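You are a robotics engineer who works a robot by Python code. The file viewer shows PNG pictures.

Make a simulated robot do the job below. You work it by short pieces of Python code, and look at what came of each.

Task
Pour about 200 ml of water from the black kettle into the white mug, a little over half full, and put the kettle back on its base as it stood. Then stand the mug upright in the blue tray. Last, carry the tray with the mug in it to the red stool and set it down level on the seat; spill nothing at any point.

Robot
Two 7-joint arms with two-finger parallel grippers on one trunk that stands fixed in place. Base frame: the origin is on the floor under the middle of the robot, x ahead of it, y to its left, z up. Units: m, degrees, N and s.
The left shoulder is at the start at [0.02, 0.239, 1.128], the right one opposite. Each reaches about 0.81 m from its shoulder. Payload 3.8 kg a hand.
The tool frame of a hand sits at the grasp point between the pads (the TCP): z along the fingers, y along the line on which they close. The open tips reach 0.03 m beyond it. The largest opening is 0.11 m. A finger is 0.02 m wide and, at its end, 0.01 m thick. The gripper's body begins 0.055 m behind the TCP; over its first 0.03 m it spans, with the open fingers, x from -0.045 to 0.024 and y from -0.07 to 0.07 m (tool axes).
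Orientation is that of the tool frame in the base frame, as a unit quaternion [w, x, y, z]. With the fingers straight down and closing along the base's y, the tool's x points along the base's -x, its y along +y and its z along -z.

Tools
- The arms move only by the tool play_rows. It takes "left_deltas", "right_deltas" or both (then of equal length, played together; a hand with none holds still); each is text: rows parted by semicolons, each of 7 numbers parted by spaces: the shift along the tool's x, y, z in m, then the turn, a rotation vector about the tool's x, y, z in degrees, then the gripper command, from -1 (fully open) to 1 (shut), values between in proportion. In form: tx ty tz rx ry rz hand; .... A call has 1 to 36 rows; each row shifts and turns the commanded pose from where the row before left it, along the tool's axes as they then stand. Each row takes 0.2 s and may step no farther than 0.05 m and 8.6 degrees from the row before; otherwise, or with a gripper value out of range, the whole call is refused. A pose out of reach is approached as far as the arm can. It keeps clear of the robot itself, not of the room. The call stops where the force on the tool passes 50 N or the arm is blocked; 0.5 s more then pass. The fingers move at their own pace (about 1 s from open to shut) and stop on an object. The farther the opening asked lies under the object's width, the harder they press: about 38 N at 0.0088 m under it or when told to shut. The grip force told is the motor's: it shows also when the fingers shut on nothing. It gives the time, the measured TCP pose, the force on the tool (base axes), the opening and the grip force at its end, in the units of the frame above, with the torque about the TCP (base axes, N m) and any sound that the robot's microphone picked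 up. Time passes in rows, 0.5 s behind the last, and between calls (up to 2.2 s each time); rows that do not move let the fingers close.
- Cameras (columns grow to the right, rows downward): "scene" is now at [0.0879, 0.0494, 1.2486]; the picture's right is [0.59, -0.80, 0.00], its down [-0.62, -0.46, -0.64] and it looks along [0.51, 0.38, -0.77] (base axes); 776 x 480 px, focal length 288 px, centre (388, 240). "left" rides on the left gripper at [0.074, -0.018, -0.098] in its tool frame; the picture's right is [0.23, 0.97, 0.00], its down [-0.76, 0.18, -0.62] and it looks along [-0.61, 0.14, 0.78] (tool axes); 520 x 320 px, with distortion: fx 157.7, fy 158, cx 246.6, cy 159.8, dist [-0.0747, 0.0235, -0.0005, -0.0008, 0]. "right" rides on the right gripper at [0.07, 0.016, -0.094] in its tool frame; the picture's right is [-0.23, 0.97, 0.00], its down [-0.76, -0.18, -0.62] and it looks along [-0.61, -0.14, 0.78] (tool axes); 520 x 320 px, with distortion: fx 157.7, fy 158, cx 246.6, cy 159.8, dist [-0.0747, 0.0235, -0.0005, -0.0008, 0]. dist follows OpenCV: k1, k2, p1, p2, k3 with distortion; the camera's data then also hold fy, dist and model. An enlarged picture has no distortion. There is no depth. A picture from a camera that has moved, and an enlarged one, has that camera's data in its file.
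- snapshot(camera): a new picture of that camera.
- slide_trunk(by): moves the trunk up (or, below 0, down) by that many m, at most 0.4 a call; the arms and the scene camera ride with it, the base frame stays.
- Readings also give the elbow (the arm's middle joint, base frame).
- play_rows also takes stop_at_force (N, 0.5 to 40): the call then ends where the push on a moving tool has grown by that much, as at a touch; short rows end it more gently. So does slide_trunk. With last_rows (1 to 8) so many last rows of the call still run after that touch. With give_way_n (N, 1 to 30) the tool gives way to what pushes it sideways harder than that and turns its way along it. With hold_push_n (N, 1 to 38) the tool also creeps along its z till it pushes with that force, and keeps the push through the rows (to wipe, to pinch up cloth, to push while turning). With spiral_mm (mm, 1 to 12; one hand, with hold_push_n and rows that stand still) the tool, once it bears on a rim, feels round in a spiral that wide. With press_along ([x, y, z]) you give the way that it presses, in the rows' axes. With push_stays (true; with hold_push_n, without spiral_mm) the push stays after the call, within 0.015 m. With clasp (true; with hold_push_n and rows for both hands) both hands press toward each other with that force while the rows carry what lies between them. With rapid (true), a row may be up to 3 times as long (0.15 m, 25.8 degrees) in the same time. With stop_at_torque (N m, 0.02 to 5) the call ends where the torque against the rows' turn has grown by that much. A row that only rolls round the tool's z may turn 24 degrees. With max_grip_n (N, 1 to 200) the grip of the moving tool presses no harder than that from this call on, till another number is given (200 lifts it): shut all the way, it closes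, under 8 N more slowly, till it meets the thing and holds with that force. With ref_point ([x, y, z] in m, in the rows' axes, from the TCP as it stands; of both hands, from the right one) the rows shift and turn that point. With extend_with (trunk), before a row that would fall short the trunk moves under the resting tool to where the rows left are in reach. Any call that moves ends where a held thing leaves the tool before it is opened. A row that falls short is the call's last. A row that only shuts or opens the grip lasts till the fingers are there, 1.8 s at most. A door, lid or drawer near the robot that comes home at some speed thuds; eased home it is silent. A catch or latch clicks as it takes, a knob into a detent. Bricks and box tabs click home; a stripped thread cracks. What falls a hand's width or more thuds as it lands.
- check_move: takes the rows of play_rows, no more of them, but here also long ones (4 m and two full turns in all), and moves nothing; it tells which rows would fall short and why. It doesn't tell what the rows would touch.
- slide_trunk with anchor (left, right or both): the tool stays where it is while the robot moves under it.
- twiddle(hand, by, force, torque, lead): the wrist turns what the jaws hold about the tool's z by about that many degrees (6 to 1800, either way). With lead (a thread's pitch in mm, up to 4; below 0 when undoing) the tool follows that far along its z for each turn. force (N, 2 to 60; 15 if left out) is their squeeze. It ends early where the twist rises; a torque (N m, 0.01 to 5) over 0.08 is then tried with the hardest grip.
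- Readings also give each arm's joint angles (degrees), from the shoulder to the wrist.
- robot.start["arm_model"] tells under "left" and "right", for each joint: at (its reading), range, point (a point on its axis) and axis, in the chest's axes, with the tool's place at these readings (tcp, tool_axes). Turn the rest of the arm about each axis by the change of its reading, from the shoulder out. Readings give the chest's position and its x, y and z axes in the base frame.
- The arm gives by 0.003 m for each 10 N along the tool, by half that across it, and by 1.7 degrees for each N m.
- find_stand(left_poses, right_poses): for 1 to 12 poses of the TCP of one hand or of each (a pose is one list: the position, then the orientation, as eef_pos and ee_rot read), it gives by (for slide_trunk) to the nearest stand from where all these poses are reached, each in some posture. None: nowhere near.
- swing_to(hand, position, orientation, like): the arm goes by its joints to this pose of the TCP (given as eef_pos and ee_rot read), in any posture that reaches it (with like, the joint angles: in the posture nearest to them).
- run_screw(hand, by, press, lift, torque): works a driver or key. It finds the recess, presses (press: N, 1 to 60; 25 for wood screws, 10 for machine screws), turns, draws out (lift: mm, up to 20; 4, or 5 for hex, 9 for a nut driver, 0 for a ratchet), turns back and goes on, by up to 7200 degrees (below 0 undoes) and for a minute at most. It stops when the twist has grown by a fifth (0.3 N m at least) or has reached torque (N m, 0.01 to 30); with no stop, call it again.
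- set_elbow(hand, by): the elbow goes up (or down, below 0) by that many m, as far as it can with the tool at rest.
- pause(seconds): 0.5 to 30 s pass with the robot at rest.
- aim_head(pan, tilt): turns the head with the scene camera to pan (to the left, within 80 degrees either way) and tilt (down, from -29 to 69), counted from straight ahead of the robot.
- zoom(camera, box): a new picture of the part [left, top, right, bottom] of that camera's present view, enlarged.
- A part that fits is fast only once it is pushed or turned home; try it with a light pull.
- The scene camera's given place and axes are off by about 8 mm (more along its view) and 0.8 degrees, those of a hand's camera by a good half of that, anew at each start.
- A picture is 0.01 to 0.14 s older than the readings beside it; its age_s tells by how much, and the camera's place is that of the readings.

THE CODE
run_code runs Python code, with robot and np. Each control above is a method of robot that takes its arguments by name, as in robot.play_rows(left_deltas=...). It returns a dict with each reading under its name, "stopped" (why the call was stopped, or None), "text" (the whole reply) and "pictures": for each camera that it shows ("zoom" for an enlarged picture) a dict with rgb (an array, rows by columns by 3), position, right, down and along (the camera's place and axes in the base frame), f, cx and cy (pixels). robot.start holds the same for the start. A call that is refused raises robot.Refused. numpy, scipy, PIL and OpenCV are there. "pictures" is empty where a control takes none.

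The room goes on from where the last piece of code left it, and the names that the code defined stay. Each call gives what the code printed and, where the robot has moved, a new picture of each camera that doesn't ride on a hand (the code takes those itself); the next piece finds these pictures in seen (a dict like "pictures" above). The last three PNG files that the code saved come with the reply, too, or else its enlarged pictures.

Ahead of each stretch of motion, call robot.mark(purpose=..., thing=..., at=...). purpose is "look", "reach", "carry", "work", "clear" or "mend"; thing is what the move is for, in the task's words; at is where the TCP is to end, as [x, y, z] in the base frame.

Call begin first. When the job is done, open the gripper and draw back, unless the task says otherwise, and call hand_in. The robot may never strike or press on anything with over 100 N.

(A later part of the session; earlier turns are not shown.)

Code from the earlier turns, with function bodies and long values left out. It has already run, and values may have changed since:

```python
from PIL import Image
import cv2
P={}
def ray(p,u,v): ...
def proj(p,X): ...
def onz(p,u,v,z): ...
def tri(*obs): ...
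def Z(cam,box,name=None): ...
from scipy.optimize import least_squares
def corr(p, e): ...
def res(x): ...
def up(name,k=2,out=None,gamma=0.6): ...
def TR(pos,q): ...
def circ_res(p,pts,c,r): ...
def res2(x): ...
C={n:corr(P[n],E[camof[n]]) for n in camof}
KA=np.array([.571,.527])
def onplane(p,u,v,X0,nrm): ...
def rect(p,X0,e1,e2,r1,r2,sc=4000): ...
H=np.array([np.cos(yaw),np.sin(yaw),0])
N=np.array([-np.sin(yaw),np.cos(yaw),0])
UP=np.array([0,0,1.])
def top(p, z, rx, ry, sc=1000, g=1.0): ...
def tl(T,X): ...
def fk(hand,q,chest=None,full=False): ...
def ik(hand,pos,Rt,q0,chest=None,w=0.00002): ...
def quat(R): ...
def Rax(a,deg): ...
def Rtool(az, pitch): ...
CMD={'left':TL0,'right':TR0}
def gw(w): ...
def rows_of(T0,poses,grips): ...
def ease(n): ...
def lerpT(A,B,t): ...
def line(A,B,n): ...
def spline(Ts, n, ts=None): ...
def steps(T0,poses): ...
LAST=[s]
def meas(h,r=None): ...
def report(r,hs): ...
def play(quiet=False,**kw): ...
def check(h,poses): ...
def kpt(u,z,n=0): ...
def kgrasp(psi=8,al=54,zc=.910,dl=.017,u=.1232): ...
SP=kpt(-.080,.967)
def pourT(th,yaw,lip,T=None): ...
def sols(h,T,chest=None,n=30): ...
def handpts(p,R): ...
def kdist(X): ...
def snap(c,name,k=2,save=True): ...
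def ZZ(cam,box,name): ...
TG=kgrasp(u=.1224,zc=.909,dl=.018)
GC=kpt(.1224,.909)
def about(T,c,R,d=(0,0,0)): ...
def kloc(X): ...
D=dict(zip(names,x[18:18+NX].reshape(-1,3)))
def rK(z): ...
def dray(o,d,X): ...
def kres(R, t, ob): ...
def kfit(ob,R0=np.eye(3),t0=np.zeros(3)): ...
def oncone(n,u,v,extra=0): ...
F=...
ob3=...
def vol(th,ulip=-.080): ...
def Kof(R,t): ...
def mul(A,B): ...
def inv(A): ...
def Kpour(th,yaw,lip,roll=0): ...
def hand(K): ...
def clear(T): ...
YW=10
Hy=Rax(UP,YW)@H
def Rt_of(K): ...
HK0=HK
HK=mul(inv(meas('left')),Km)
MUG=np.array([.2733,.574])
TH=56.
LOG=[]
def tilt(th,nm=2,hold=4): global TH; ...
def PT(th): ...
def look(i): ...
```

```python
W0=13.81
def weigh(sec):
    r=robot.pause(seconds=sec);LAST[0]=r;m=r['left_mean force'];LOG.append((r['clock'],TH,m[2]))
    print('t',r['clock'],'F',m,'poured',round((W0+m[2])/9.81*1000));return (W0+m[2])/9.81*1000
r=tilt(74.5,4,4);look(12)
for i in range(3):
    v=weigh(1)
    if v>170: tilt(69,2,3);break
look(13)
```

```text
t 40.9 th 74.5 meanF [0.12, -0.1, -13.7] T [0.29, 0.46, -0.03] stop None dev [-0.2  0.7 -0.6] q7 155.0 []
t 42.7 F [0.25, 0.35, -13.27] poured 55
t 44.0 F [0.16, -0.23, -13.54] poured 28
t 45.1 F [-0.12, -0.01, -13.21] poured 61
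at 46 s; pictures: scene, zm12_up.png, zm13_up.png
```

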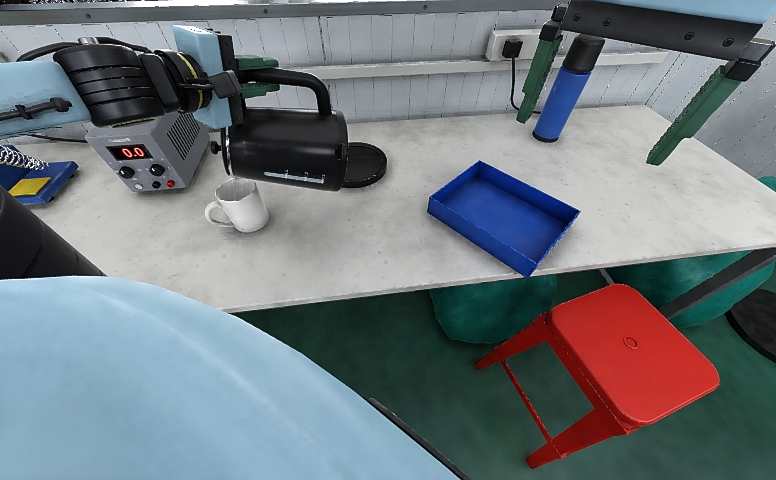

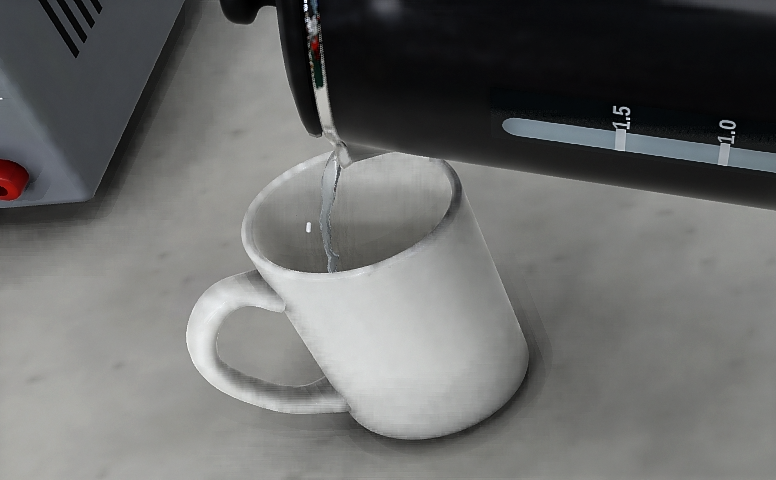

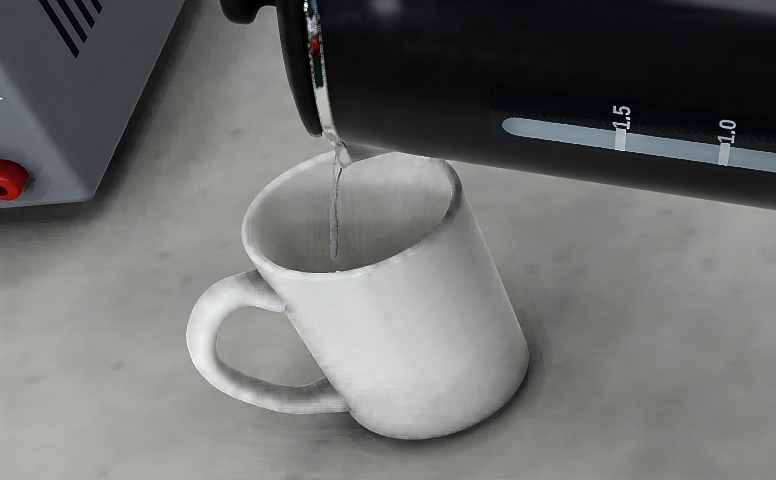

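```python
def PT(th): return hand(Kpour(th,YW,np.r_[MUG+np.interp(th,[74.5,77],[.012,.015])*Hy[:2],max(.878,.755+.025+.195*np.cos(np.radians(th)))]))
r=tilt(77.5,8,4);look(14)
for i in range(2):
    v=weigh(1.5)
    if v>175: tilt(72,2,3);break
look(15)
```

```text
t 50.6 th 77.5 meanF [-0.17, -0.27, -12.91] T [0.26, 0.47, 0.0] stop None dev [-0.  -0.6 -1.6] q7 152.1 []
t 53.0 F [-0.13, -0.14, -12.82] poured 101
t 54.8 F [-0.17, 0.01, -12.45] poured 139
at 55 s; pictures: scene, zm14_up.png, zm15_up.png
```

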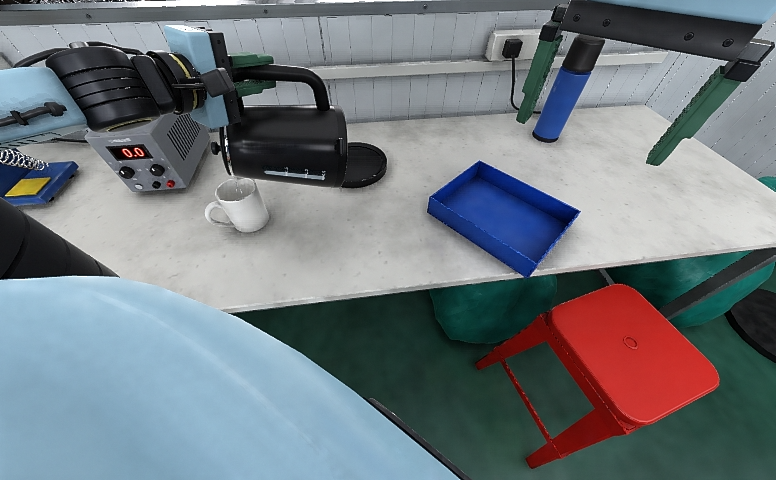

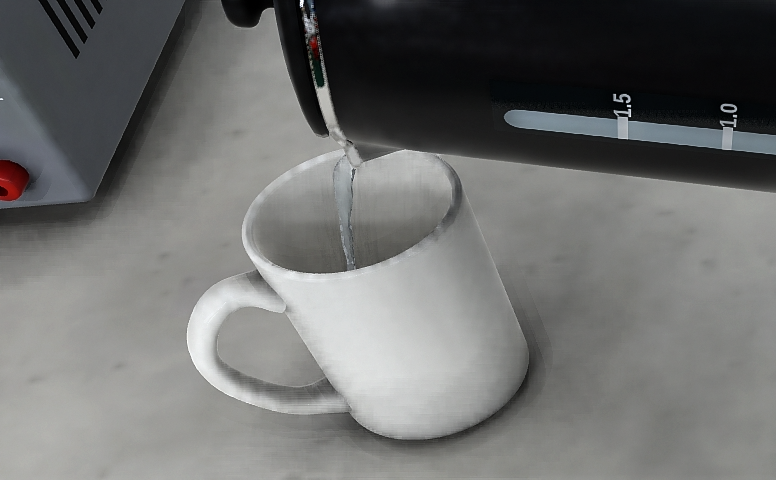

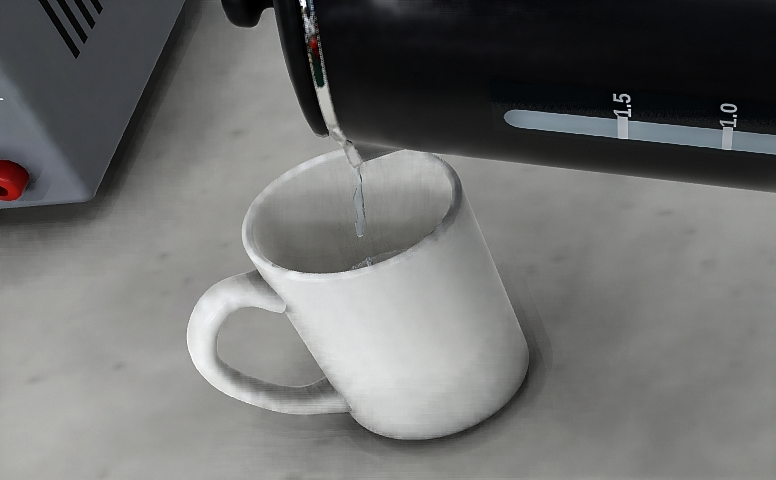

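```python
ZZ('scene',[212,170,264,212],'zw1');up('zw1',2,gamma=1.0)
MC=np.array([.273,.5742]);ZR=.8533
inner=[(409,440),(420,380),(460,322),(515,280),(580,265),(630,283),(655,345),(638,415),(592,474),(535,513),(485,521),(428,498)]
print('inner r',least_squares(lambda y:circ_res(C['lm'],np.array(inner)/2,np.r_[y[:2],ZR],y[2]),[.27,.57,.036]).x)
def wall_z(n,u,v,r=.0362):
    o,d=ray(C[n],u,v);a=d[:2]@d[:2];b=2*d[:2]@(o[:2]-MC);c=(o[:2]-MC)@(o[:2]-MC)-r*r
    t=(-b+np.sqrt(b*b-4*a*c))/2/a;return (o+t*d)[2]
botp=[(516,290),(522,325),(512,365),(485,408),(450,438),(415,451)]
for rr_ in(.0362,.034,.032): print(rr_,[round(wall_z('lm',u/2,v/2,rr_),4) for u,v in botp])
print('bottom fit',least_squares(lambda y:circ_res(C['lm'],np.array(botp)/2,np.r_[MC,y[0]],y[1]),[.76,.034]).x)
print('level',wall_z('zm15',385,253),wall_z('zm15',402,250))
im=P['lm']['rgb'];Image.fromarray((255*(im[110:280,180:350]/255.)**.7).astype(np.uint8)).resize((850,850),Image.LANCZOS).save('lmb.png')
```

```text
inner r [0.2726 0.5739 0.0357]
0.0362 [np.float64(0.7584), np.float64(0.7621), np.float64(0.7626), np.float64(0.7626), np.float64(0.7626), np.float64(0.7604)]
0.034 [np.float64(0.7649), np.float64(0.7671), np.float64(0.7669), np.float64(0.7669), np.float64(0.7676), np.float64(0.7673)]
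0.032 [np.float64(0.7713), np.float64(0.7717), np.float64(0.7708), np.float64(0.7708), np.float64(0.7723), np.float64(0.7742)]
bottom fit [0.7683 0.0334]
level 0.8025604709196467 0.8018990272031283
at 58 s; pictures: zw1_up.png, lmb.png
```

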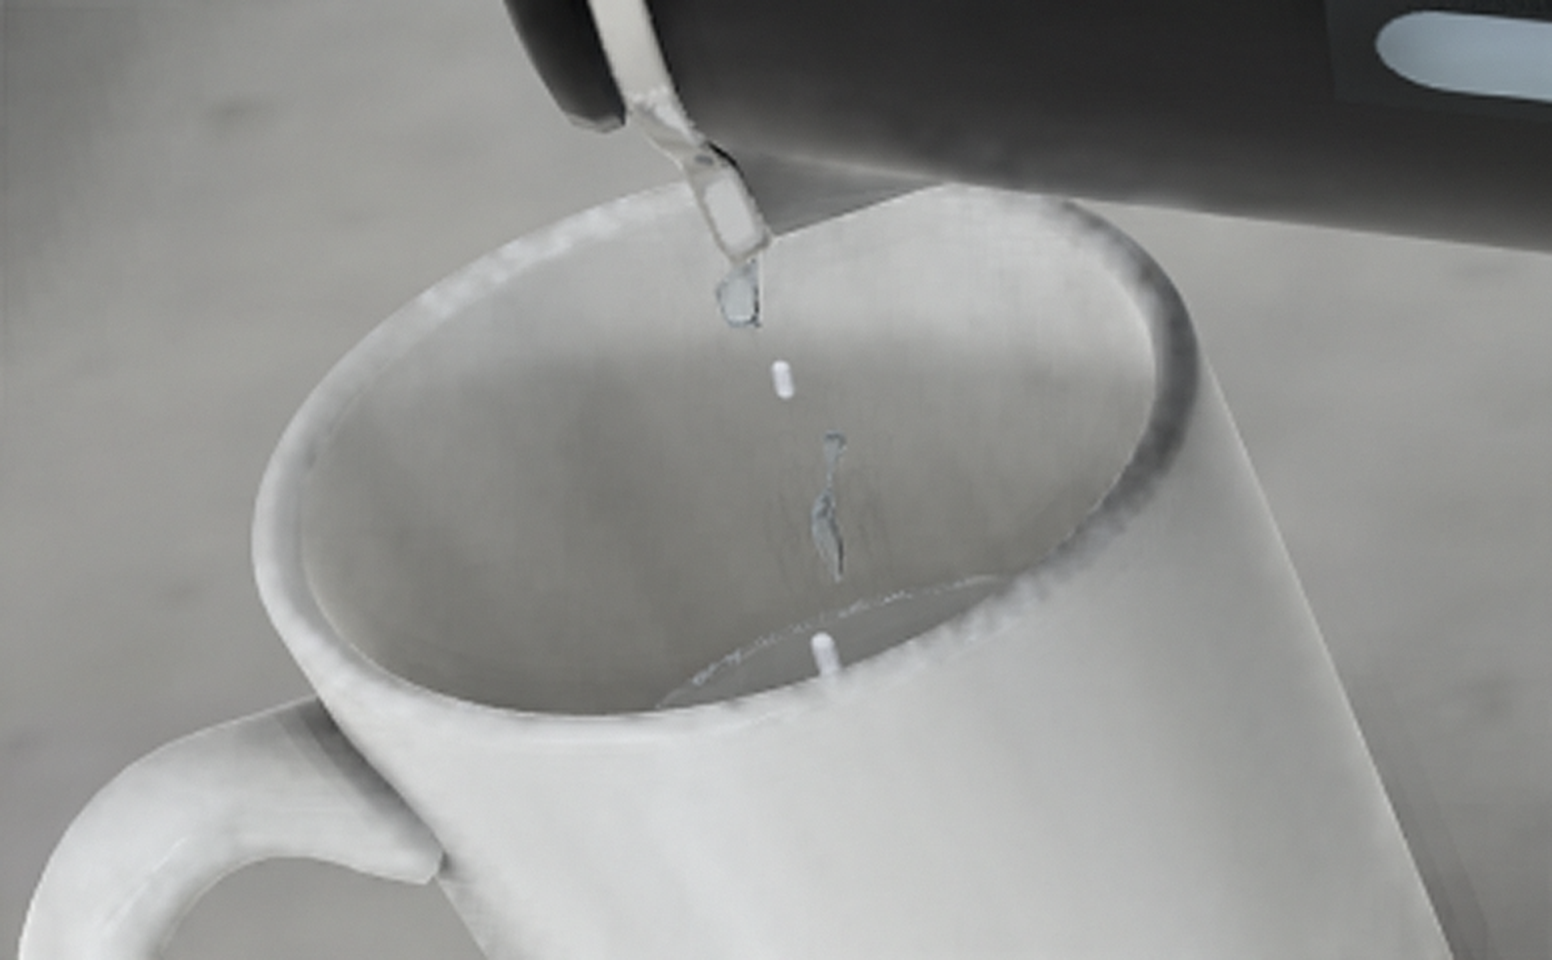

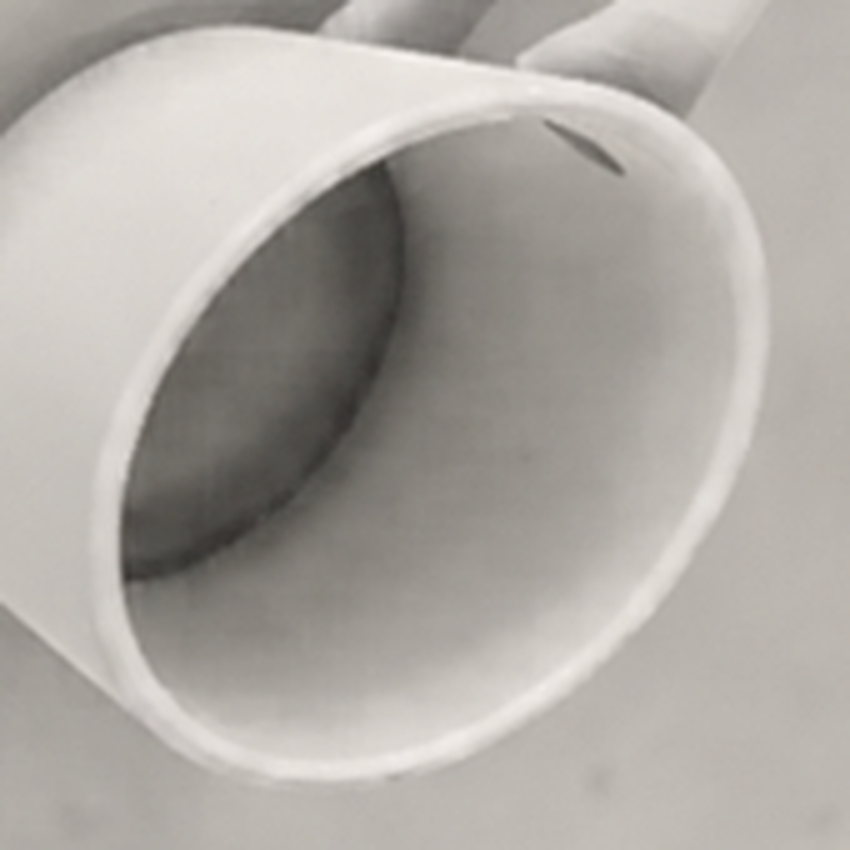

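```python
print('level',[round(wall_z('zw1',u/2,v/2,.0357),4) for u,v in[(700,680),(830,618),(950,585)]])
def level(name):
    ZZ('scene',[212,170,264,212],name);im=P[name]['rgb'].copy();im=cv2.resize(im,None,fx=2,fy=2,interpolation=cv2.INTER_CUBIC)
    a0=np.arctan2(*(MC-C[name]['position'][:2])[::-1])
    for z in(.804,.809,.814,.819):
        for a_ in(-.55,.55):
            uv=proj(C[name],np.r_[MC+.0357*np.array([np.cos(a0+a_),np.sin(a0+a_)]),z])[0]*2
            cv2.circle(im,(int(uv[0]),int(uv[1])),3,(255,0,0) if z==.814 else (0,0,255),-1)
    Image.fromarray(im).save(name+'.png')
r=tilt(79.4,5,4);v=weigh(2);level('zw2')
```

```text
level [np.float64(0.8054), np.float64(0.8053), np.float64(0.8056)]
t 62.1 th 79.4 meanF [0.12, 0.02, -12.13] T [0.32, 0.51, -0.01] stop None dev [ 0.  -1.9 -0.2] q7 152.6 []
t 64.3 F [-0.03, 0.01, -11.92] poured 193
at 65 s; pictures: scene, zw2.png
```

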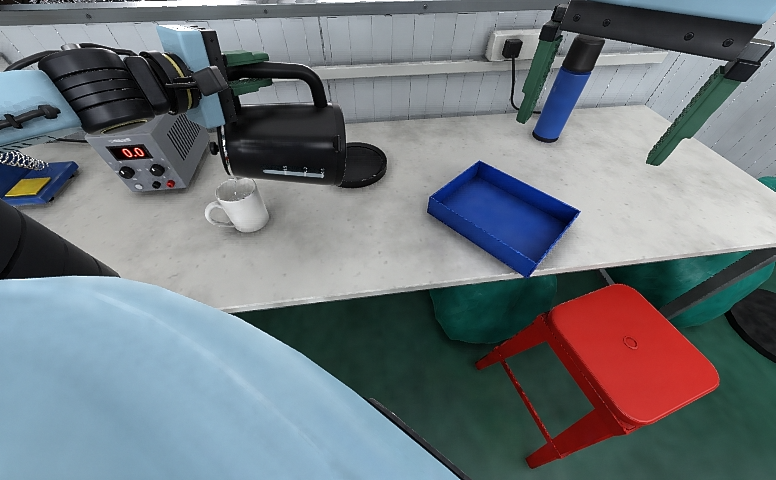

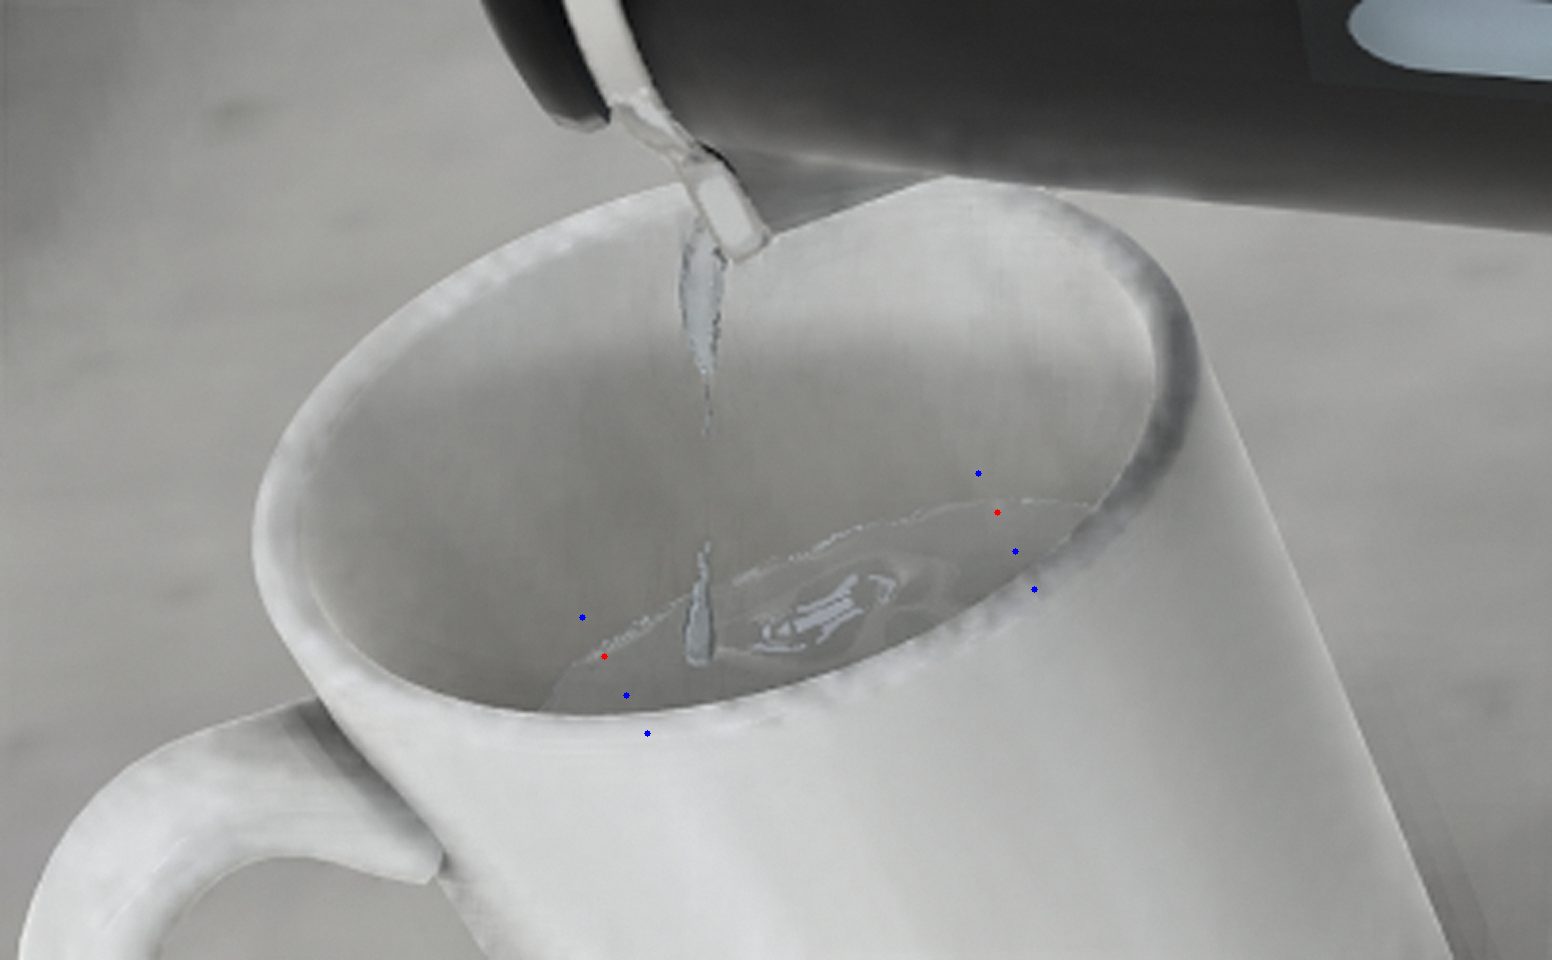

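```python
pp=[PT(79.4+(58-79.4)*t) for t in ease(10)]
print(steps(CMD['left'],pp))
r=play(left=(pp,1.0));TH=58
HKp=HK;T40=hand(Kpour(40,YW,np.r_[MUG+.02*Hy[:2],.945],0))
HK=HK0
T3=hand(Kpour(14,5,np.r_[.41,.585,1.01],-2))
Tab=hand((np.array([0,0,.035]),np.eye(3)))
Tab2=hand(Kpour(1,0,SP+[-.008,0,.048],-.5))
pp=spline([CMD['left'],T40,T3,Tab2,Tab],30);print(steps(CMD['left'],pp))
for T in pp[::3]+[pp[-1]]: print(T[0],clear(T))
print(check('left',pp));level('zw3')
```

```text
(np.float64(0.011606293163366168), np.float64(3.167200000000003))
t 69.8 stopped None
left pos [0.3976 0.4709 1.0293] dev mm [-1.9 -1.8 -1.3] dev deg [-0.5  -0.24 -0.02] F [0.6, 0.0, -11.8] T [0.01, -0.07, 0.02] w 0.0229 g 37.6 q [82.7, 107.2, -87.7, 135.0, 32.3, -41.0, 140.9] elb [-0.0471, 0.556, 1.1394]
(np.float64(0.015527488235920877), np.float64(3.1764578059962933))
[0.3999 0.4722 1.0308] {'lip': array([0.2861, 0.5655, 0.8812]), 'low': np.float64(0.027), 'base': np.float64(0.029), 'mug': np.float64(0.027)}
[0.4063 0.4647 1.0337] {'lip': array([0.2842, 0.5637, 0.8946]), 'low': np.float64(0.029), 'base': np.float64(0.034), 'mug': np.float64(0.035)}
[0.421  0.4515 1.0376] {'lip': array([0.285 , 0.5601, 0.9202]), 'low': np.float64(0.034), 'base': np.float64(0.042), 'mug': np.float64(0.048)}
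[0.4451 0.4444 1.0385] {'lip': array([0.2974, 0.5641, 0.9497]), 'low': np.float64(0.043), 'base': np.float64(0.048), 'mug': np.float64(0.059)}
[0.4816 0.4425 1.0332] {'lip': array([0.3272, 0.5728, 0.9761]), 'low': np.float64(0.052), 'base': np.float64(0.047), 'mug': np.float64(0.074)}
[0.5258 0.4414 1.0226] {'lip': array([0.3708, 0.5806, 0.997 ]), 'low': np.float64(0.06), 'base': np.float64(0.044), 'mug': np.float64(0.095)}
[0.5685 0.4393 1.0101] {'lip': array([0.4179, 0.5855, 1.0123]), 'low': np.float64(0.067), 'base': np.float64(0.046), 'mug': np.float64(0.12)}
[0.609  0.4347 0.9947] {'lip': array([0.4661, 0.5861, 1.0214]), 'low': np.float64(0.073), 'base': np.float64(0.049), 'mug': np.float64(0.148)}
[0.6374 0.4318 0.9764] {'lip': array([0.5003, 0.5851, 1.0185]), 'low': np.float64(0.069), 'base': np.float64(0.044), 'mug': np.float64(0.17)}
[0.6496 0.4322 0.9584] {'lip': array([0.514 , 0.585 , 1.0064]), 'low': np.float64(0.056), 'base': np.float64(0.032), 'mug': np.float64(0.179)}
[0.6516 0.4325 0.9532] {'lip': array([0.5159, 0.585 , 1.002 ]), 'low': np.float64(0.052), 'base': np.float64(0.028), 'mug': np.float64(0.181)}
every row is in reach
at 70 s; pictures: scene, zw3.png
```

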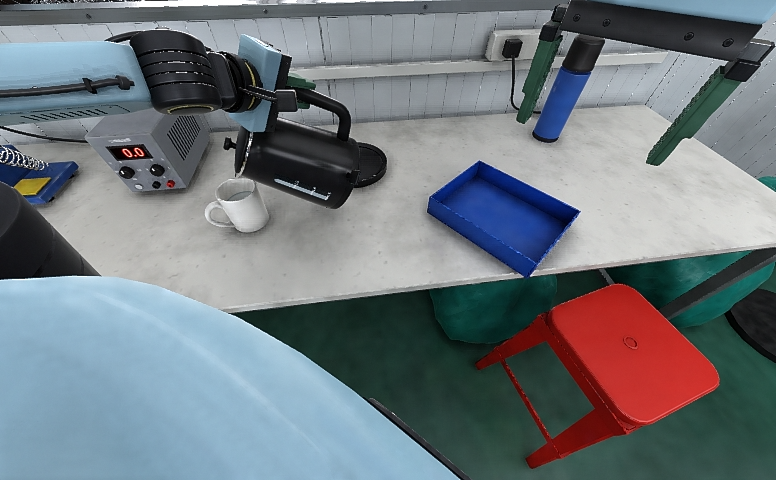

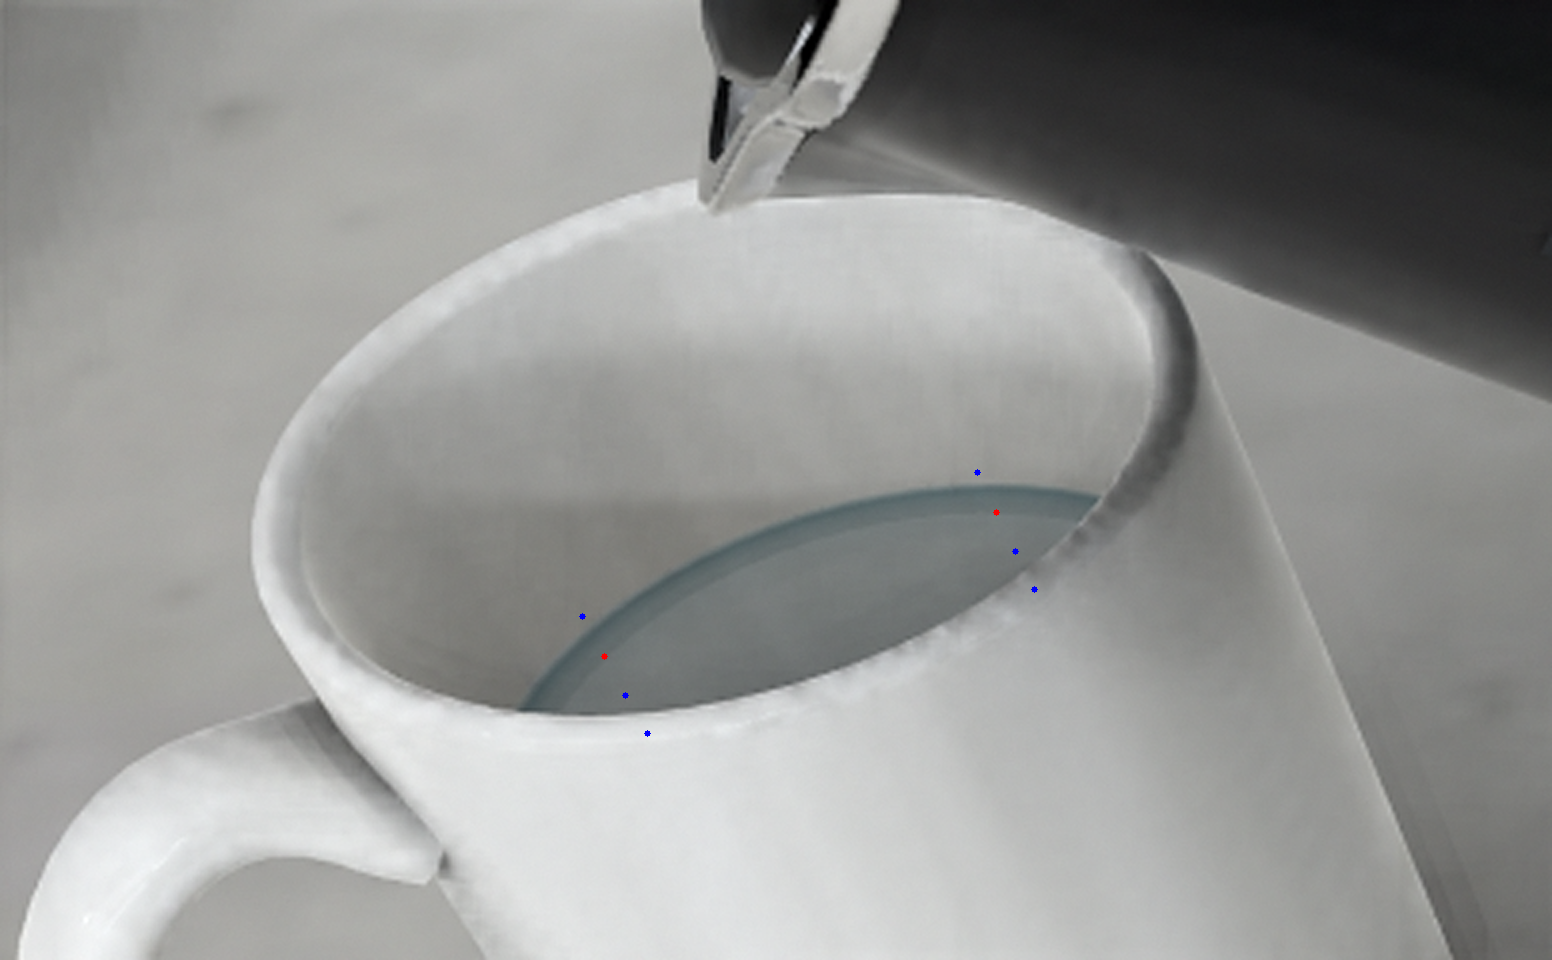

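```python
robot.mark(purpose='carry',thing='black kettle',at=[float(v) for v in TG[0]])
Tab=hand((np.array([0,0,.028]),np.eye(3)))
pp=spline([CMD['left'],T40,T3,Tab2,Tab],27)
r=play(left=(pp+[pp[-1]]*4,1.0));print(r.get('left_mean force'))
snap('left','l6');ZZ('left',[150,0,400,200],'lk6');ZZ('scene',[300,95,420,200],'zk6');up('lk6',2);up('zk6',1)
```

```text
t 76.6 stopped None
left pos [0.6518 0.4325 0.9465] dev mm [ 0.2 -0.   0.3] dev deg [-0.3  -0.19 -0.06] F [-0.1, 0.0, -12.4] T [-0.91, -0.84, -0.01] w 0.023 g 37.7 q [84.5, 40.6, -86.4, 62.8, 47.9, -75.9, 78.7] elb [0.2812, 0.4252, 1.1056]
[-0.1, -0.17, -11.95]
at 77 s; pictures: scene, l6_up.png, lk6_up.png, zk6_up.png
```

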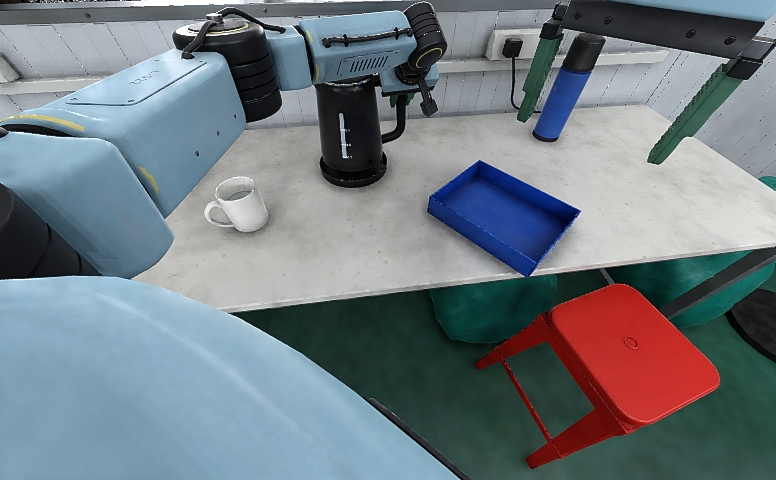

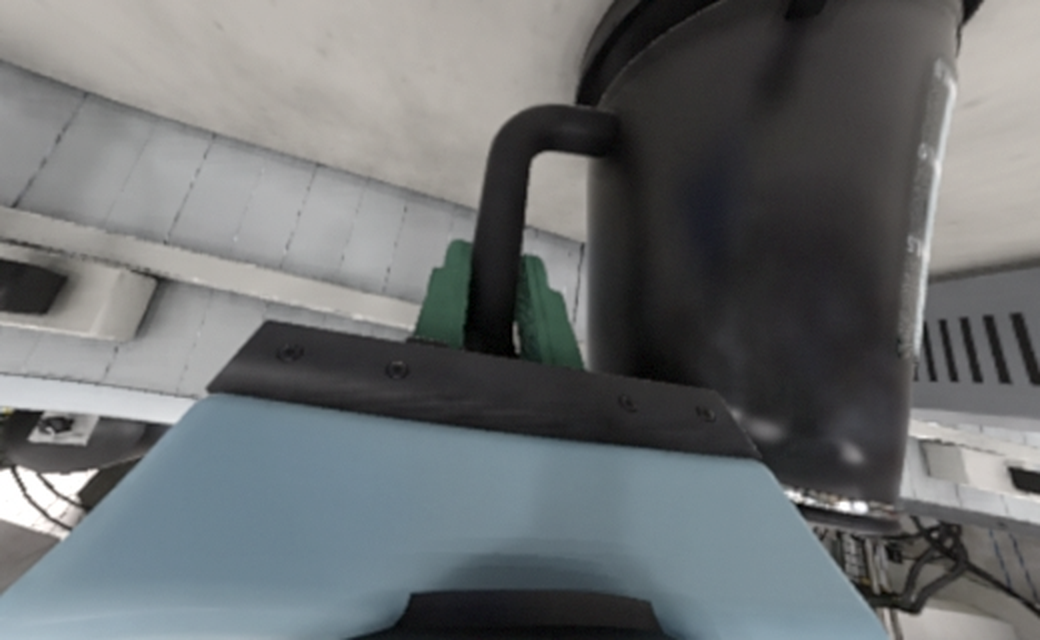

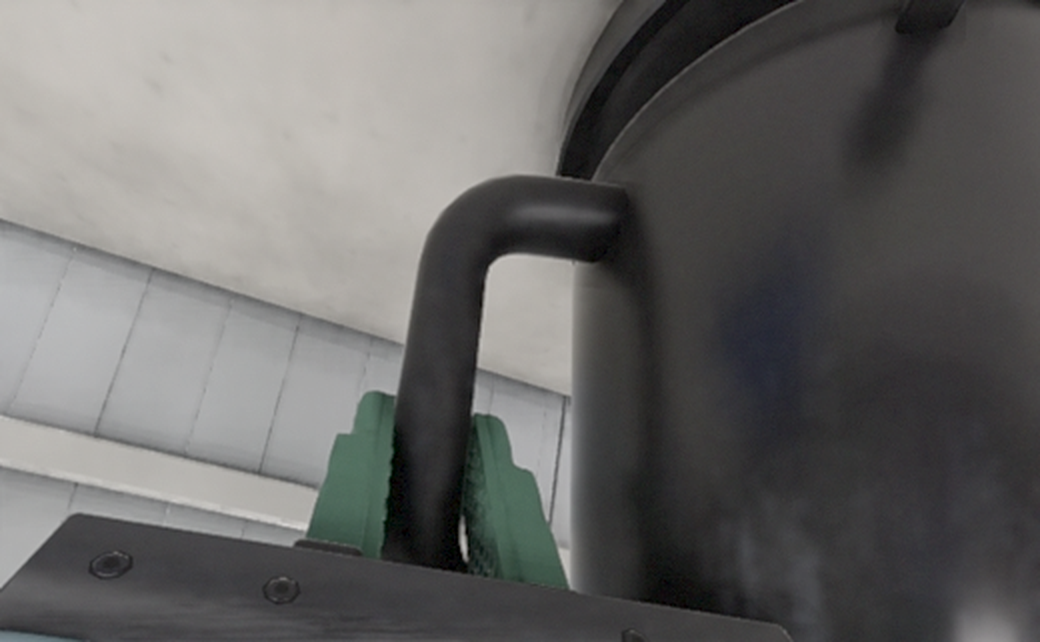

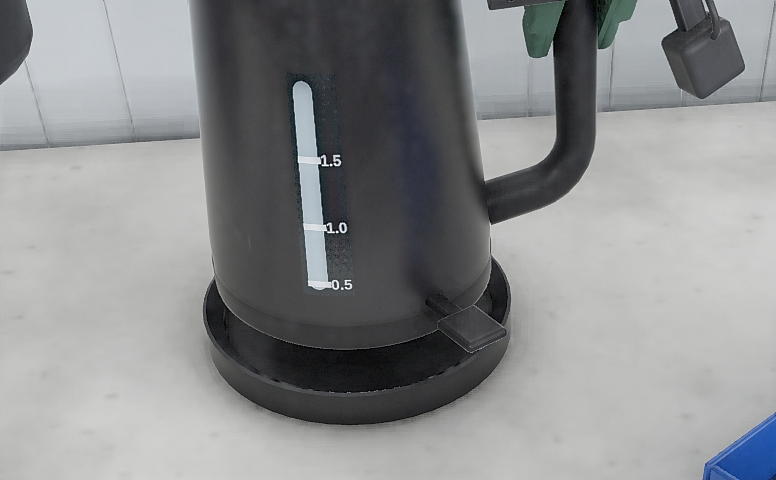

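```python
ob6=[('p','zk6',u,v,F[k]) for k,u,v in[('g05',319,284),('g10',314,227),('g15',309,160),('gtop',302,81),('lev1',472,352),('lev2',508,332)]]+[('p','lk6',897/2,33/2,F['s1']),('p','lk6',945/2,31/2,F['s2'])]
ob6+=[('h','lk6',u/2,v/2) for u,v in[(399,385),(417,280),(452,203),(510,175),(570,177),(474,400),(484,295),(520,253),(570,260)]]+[('b','lk6',573/2,225),('b','l6',934/2,100),('b','l6',904/2,230)]
ob6+=[('b','zk6',193,50),('b','zk6',209,230),('b','zk6',471,70),('b','zk6',484,170),('h','zk6',555,110),('h','zk6',596,110),('h','zk6',515,172),('h','zk6',525,212)]
Kp=mul(meas('left'),HK)
for nm,ob in(('both',ob6),('scene',[o for o in ob6 if o[1]=='zk6']),('left',[o for o in ob6 if o[1]!='zk6'])):
    K=Kof(*kfit(ob,*Rt_of(Kp)));print(nm,'foot',kloc(K[1]@kpt(0,.772)+K[0]))
for nm,ob in(('both',ob3),('scene',[o for o in ob3 if o[1]=='zk3']),('left',[o for o in ob3 if o[1]!='zk3'])):
    K=Kof(*kfit(ob));print('ref',nm,'foot',kloc(K[1]@kpt(0,.772)+K[0]))
for n,pts in(('zk3',[(215,365),(260,407),(355,428),(440,413),(500,355)]),('zk6',[(214,362),(260,403),(355,424),(440,409),(500,352)])):
    print(n,P[n]['position'],kloc(np.r_[least_squares(lambda y:circ_res(C[n],pts,np.r_[y,.755],.0905),KA).x,0]))
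```

```text
t (h,n,z) mm [ 0.3 -0.1 27.4] rot (h,n,z) deg [-0.81  0.69  1.33] rms 1.51 sd [0.4 0.5 0.6] [0.3  0.21 0.24]
both foot [-0.0013 -0.0049  0.8009]
t (h,n,z) mm [ 0.6 -1.4 28.8] rot (h,n,z) deg [-1.36 -0.06  0.75] rms 0.44 sd [1.5 1.4 1.3] [0.48 0.35 0.32]
scene foot [ 0.0008 -0.0063  0.8007]
t (h,n,z) mm [ 1.   1.9 21. ] rot (h,n,z) deg [0.4  3.48 2.54] rms 1.41 sd [0.7 0.7 1.2] [0.56 0.34 0.44]
left foot [-0.007  -0.0028  0.8007]
t (h,n,z) mm [ 1.  -2.1  0.2] rot (h,n,z) deg [0.62 0.7  0.37] rms 1.25 sd [0.4 0.5 0.6] [0.29 0.21 0.25]
ref both foot [-0.0006 -0.0014  0.7737]
t (h,n,z) mm [ 0.5 -5.3  3.1] rot (h,n,z) deg [-0.02  0.03 -0.26] rms 0.6 sd [1.4 1.4 1.4] [0.5  0.36 0.34]
ref scene foot [ 0.0004 -0.0048  0.7752]
t (h,n,z) mm [ 2.3  0.9 -5.7] rot (h,n,z) deg [1.25 3.13 2.24] rms 1.1 sd [0.8 0.7 1.3] [0.56 0.36 0.46]
ref left foot [-0.005  -0.0011  0.7732]
zk3 [0.0879 0.0492 1.2502] [0.0003 0.0022 0.    ]
zk6 [0.0888 0.0503 1.2476] [0.0003 0.0024 0.    ]
at 77 s; pictures: none, as the robot has not moved
```

```python
c0=CMD['left']
Ta=about(c0,GC+[0,0,.028],Rax(H,.7)@Rax(N,-.3)@Rax(UP,-.4),.0012*N+.0005*H+np.array([0,0,-.012]))
Tb=(Ta[0]+[0,0,-.021],Ta[1])
pp=[lerpT(c0,Ta,t) for t in(.33,.67,1)]+[lerpT(Ta,Tb,t) for t in np.arange(1,9)/8]
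r=play(left=(pp,1.0),stop_at_force=8)
ZZ('scene',[300,95,420,200],'zk7');up('zk7',1);snap('left','l7')
```

```text
t 79.5 stopped stopped in row 11 (left hand): the force on the tool changed by as much as was asked; the commanded pose now lies on the row's line, as far along as the tool got
left pos [0.6513 0.4312 0.9198] dev mm [0. 0. 0.] dev deg [0. 0. 0.] F [-0.2, -1.2, -7.3] T [-0.78, -0.82, 0.0] w 0.023 g 38.6 q [81.8, 39.7, -86.8, 61.9, 45.5, -73.8, 80.2] elb [0.2844, 0.4206, 1.0911]
at 79 s; pictures: scene, zk7_up.png, l7_up.png
```

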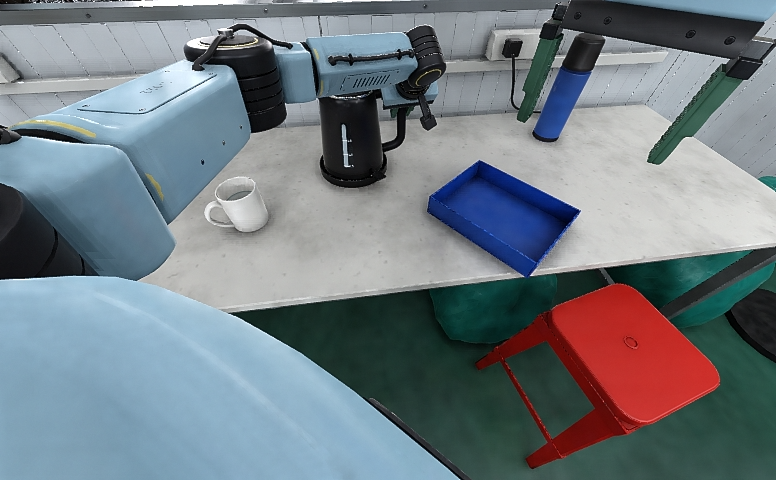

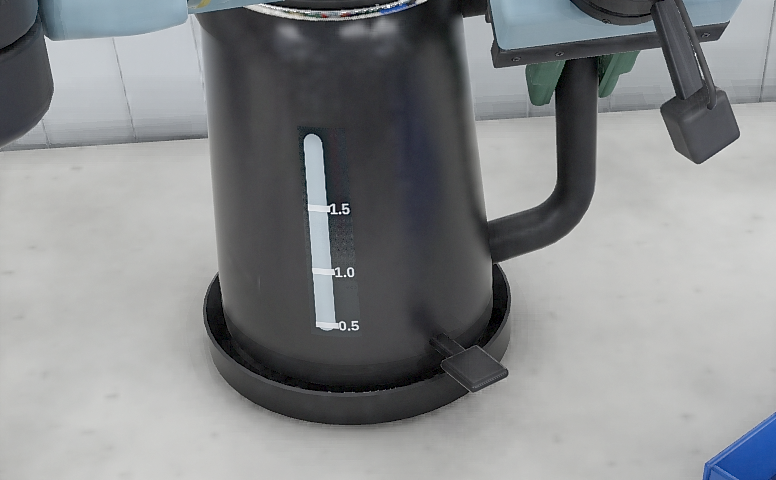

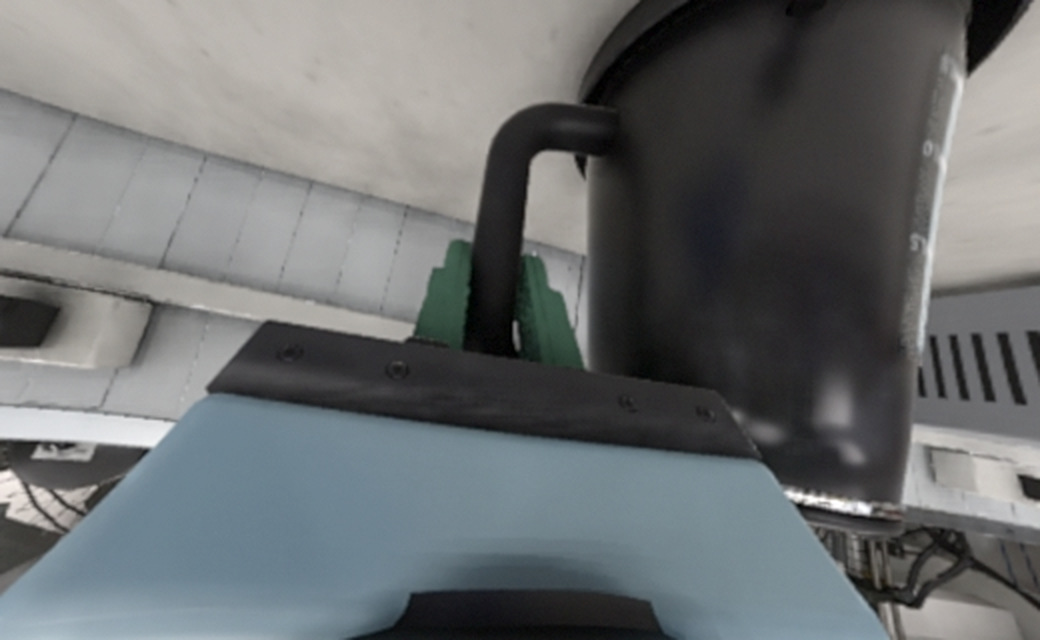

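```python
hp,e=tri((C['zm'],218,268),(C['lm'],662/2,150/2));print('mug handle',hp,e,np.degrees(np.arctan2(*(hp[:2]-MC)[::-1])),np.linalg.norm(hp[:2]-MC))
TA,TB,TC,TD=D['At'],D['Bt'],np.array([.7425,.2433,.803]),D['Dt']
ey=((TB-TA)+(TC-TD));ey[2]=0;ey/=np.linalg.norm(ey);ex_=np.cross(ey,UP);TCEN=(TA+TB+TC+TD)/4
print(TCEN,np.degrees(np.arctan2(ey[1],ey[0])),(TB-TA)@ey,(TD-TA)@ex_)
def mugT(c,az,pitch=60,zc=.816,dl=.016):
    R=Rtool(az,pitch);return (np.r_[c[:2],zc]+R[:,2]*(dl-.03),R)
Trel=about(CMD['left'],GC,Rax(N,-2.2),(0,0,-.0005))
P1=(Trel[0]-0.065*Trel[1][:,2]+0.012*Trel[1][:,0],Trel[1])
for azm in(20,30):
    TMG=mugT(MC,azm);TMP=(TMG[0]+[0,0,.05]-.035*TMG[1][:,2],TMG[1])
    P2=(np.array([.47,.39,.985]),Rtool(38,54))
    pp=spline([Trel,P1,P2,TMP],18,ts=[0,.22,.6,1])
    MP=TCEN+.006*ex_+.008*ey
    TPL=mugT(MP,-15,zc=.82)
    up1=(TMG[0]+[0,0,.05],TMG[1]);ab=(TPL[0]+[0,0,.075],TPL[1]);midp=(np.array([.43,.31,.91]),Rtool(5,60))
    print(azm,steps(Trel,pp),[round(kdist(handpts(*T)),3) for T in pp])
    print(check('left',pp+[TMG]+spline([TMG,up1,midp,ab,TPL],14)))
```

```text
mug handle [0.2077 0.5814 0.8395] [0.0005, 0.0005] 173.73190493994147 0.06572533178430764
[0.6253 0.1292 0.8036] 81.63908946508118 0.25861626793689624 0.19837489620195908
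20 (np.float64(0.05192745817064611), np.float64(3.79944130687711)) [np.float64(-0.035), np.float64(-0.032), np.float64(-0.028), np.float64(-0.022), np.float64(-0.017), np.float64(-0.015), np.float64(-0.01), np.float64(0.003), np.float64(0.025), np.float64(0.052), np.float64(0.08), np.float64(0.107), np.float64(0.116), np.float64(0.132), np.float64(0.152), np.float64(0.173), np.float64(0.188), np.float64(0.194)]
every row is in reach
30 (np.float64(0.051196041095744584), np.float64(3.860698985302806)) [np.float64(-0.035), np.float64(-0.032), np.float64(-0.028), np.float64(-0.022), np.float64(-0.017), np.float64(-0.015), np.float64(-0.011), np.float64(0.002), np.float64(0.024), np.float64(0.052), np.float64(0.081), np.float64(0.105), np.float64(0.111), np.float64(0.125), np.float64(0.143), np.float64(0.162), np.float64(0.177), np.float64(0.182)]
every row is in reach
at 79 s; pictures: scene
```

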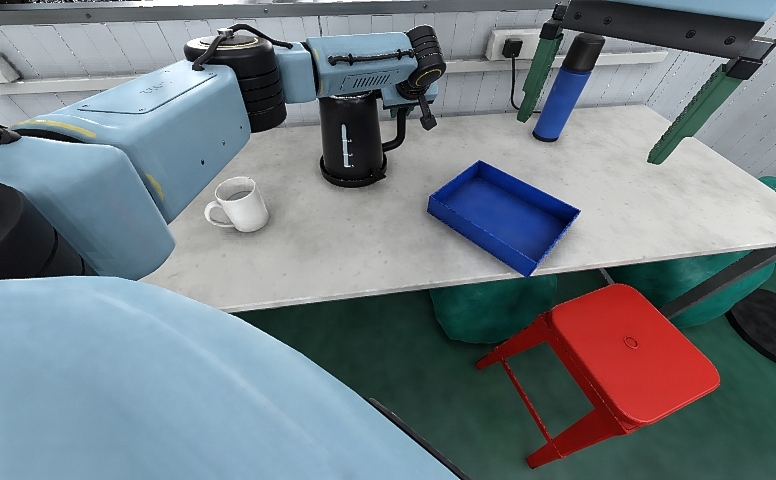

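```python
robot.mark(purpose='clear',thing='black kettle',at=[float(v) for v in P1[0]])
r=play(left=([lerpT(CMD['left'],Trel,.5),Trel,Trel],[1,1,gw(.056)]))
assert r['stopped'] is None and r['left_width']>.05
TMG=mugT(MC,30);TMP=(TMG[0]+[0,0,.045]-.035*TMG[1][:,2],TMG[1])
robot.mark(purpose='reach',thing='white mug',at=[float(v) for v in TMG[0]])
P1=(Trel[0]-0.07*Trel[1][:,2]+0.014*Trel[1][:,0],Trel[1])
P2=(np.array([.47,.375,.985]),Rtool(42,54))
pp=spline([Trel,P1,P2,TMP],21,ts=[0,.24,.6,1]);print(steps(Trel,pp))
r=play(left=(pp,[gw(.056)]*11+[-1.0]*10))
snap('left','l8');ZZ('scene',[290,60,430,200],'zk8');ZZ('left',[170,0,350,180],'lm8');up('zk8',1);up('lm8',2,gamma=1)
```

```text
t 81.3 stopped None
left pos [0.6529 0.4317 0.9185] dev mm [ 1.9  0.2 -0.9] dev deg [-0.52 -0.15  0.12] F [-0.8, 0.2, -0.7] T [0.03, 0.01, 0.01] w 0.0561 g 0.0 q [81.0, 40.9, -85.6, 62.8, 45.8, -72.0, 81.3] elb [0.2797, 0.4259, 1.0853]
(np.float64(0.04597516630930114), np.float64(2.573292054631712))
t 85.8 stopped None
left pos [0.2532 0.5614 0.8979] dev mm [ 1.4 -0.6 -5.5] dev deg [-0.47 -0.5  -0.03] F [-0.4, 0.0, 0.3] T [-0.01, 0.01, 0.03] w 0.1096 g 0.2 q [76.0, 120.1, -96.2, 128.9, 59.6, -49.4, 51.9] elb [-0.1142, 0.5335, 1.1619]
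at 86 s; pictures: scene, l8_up.png, zk8_up.png, lm8_up.png
```

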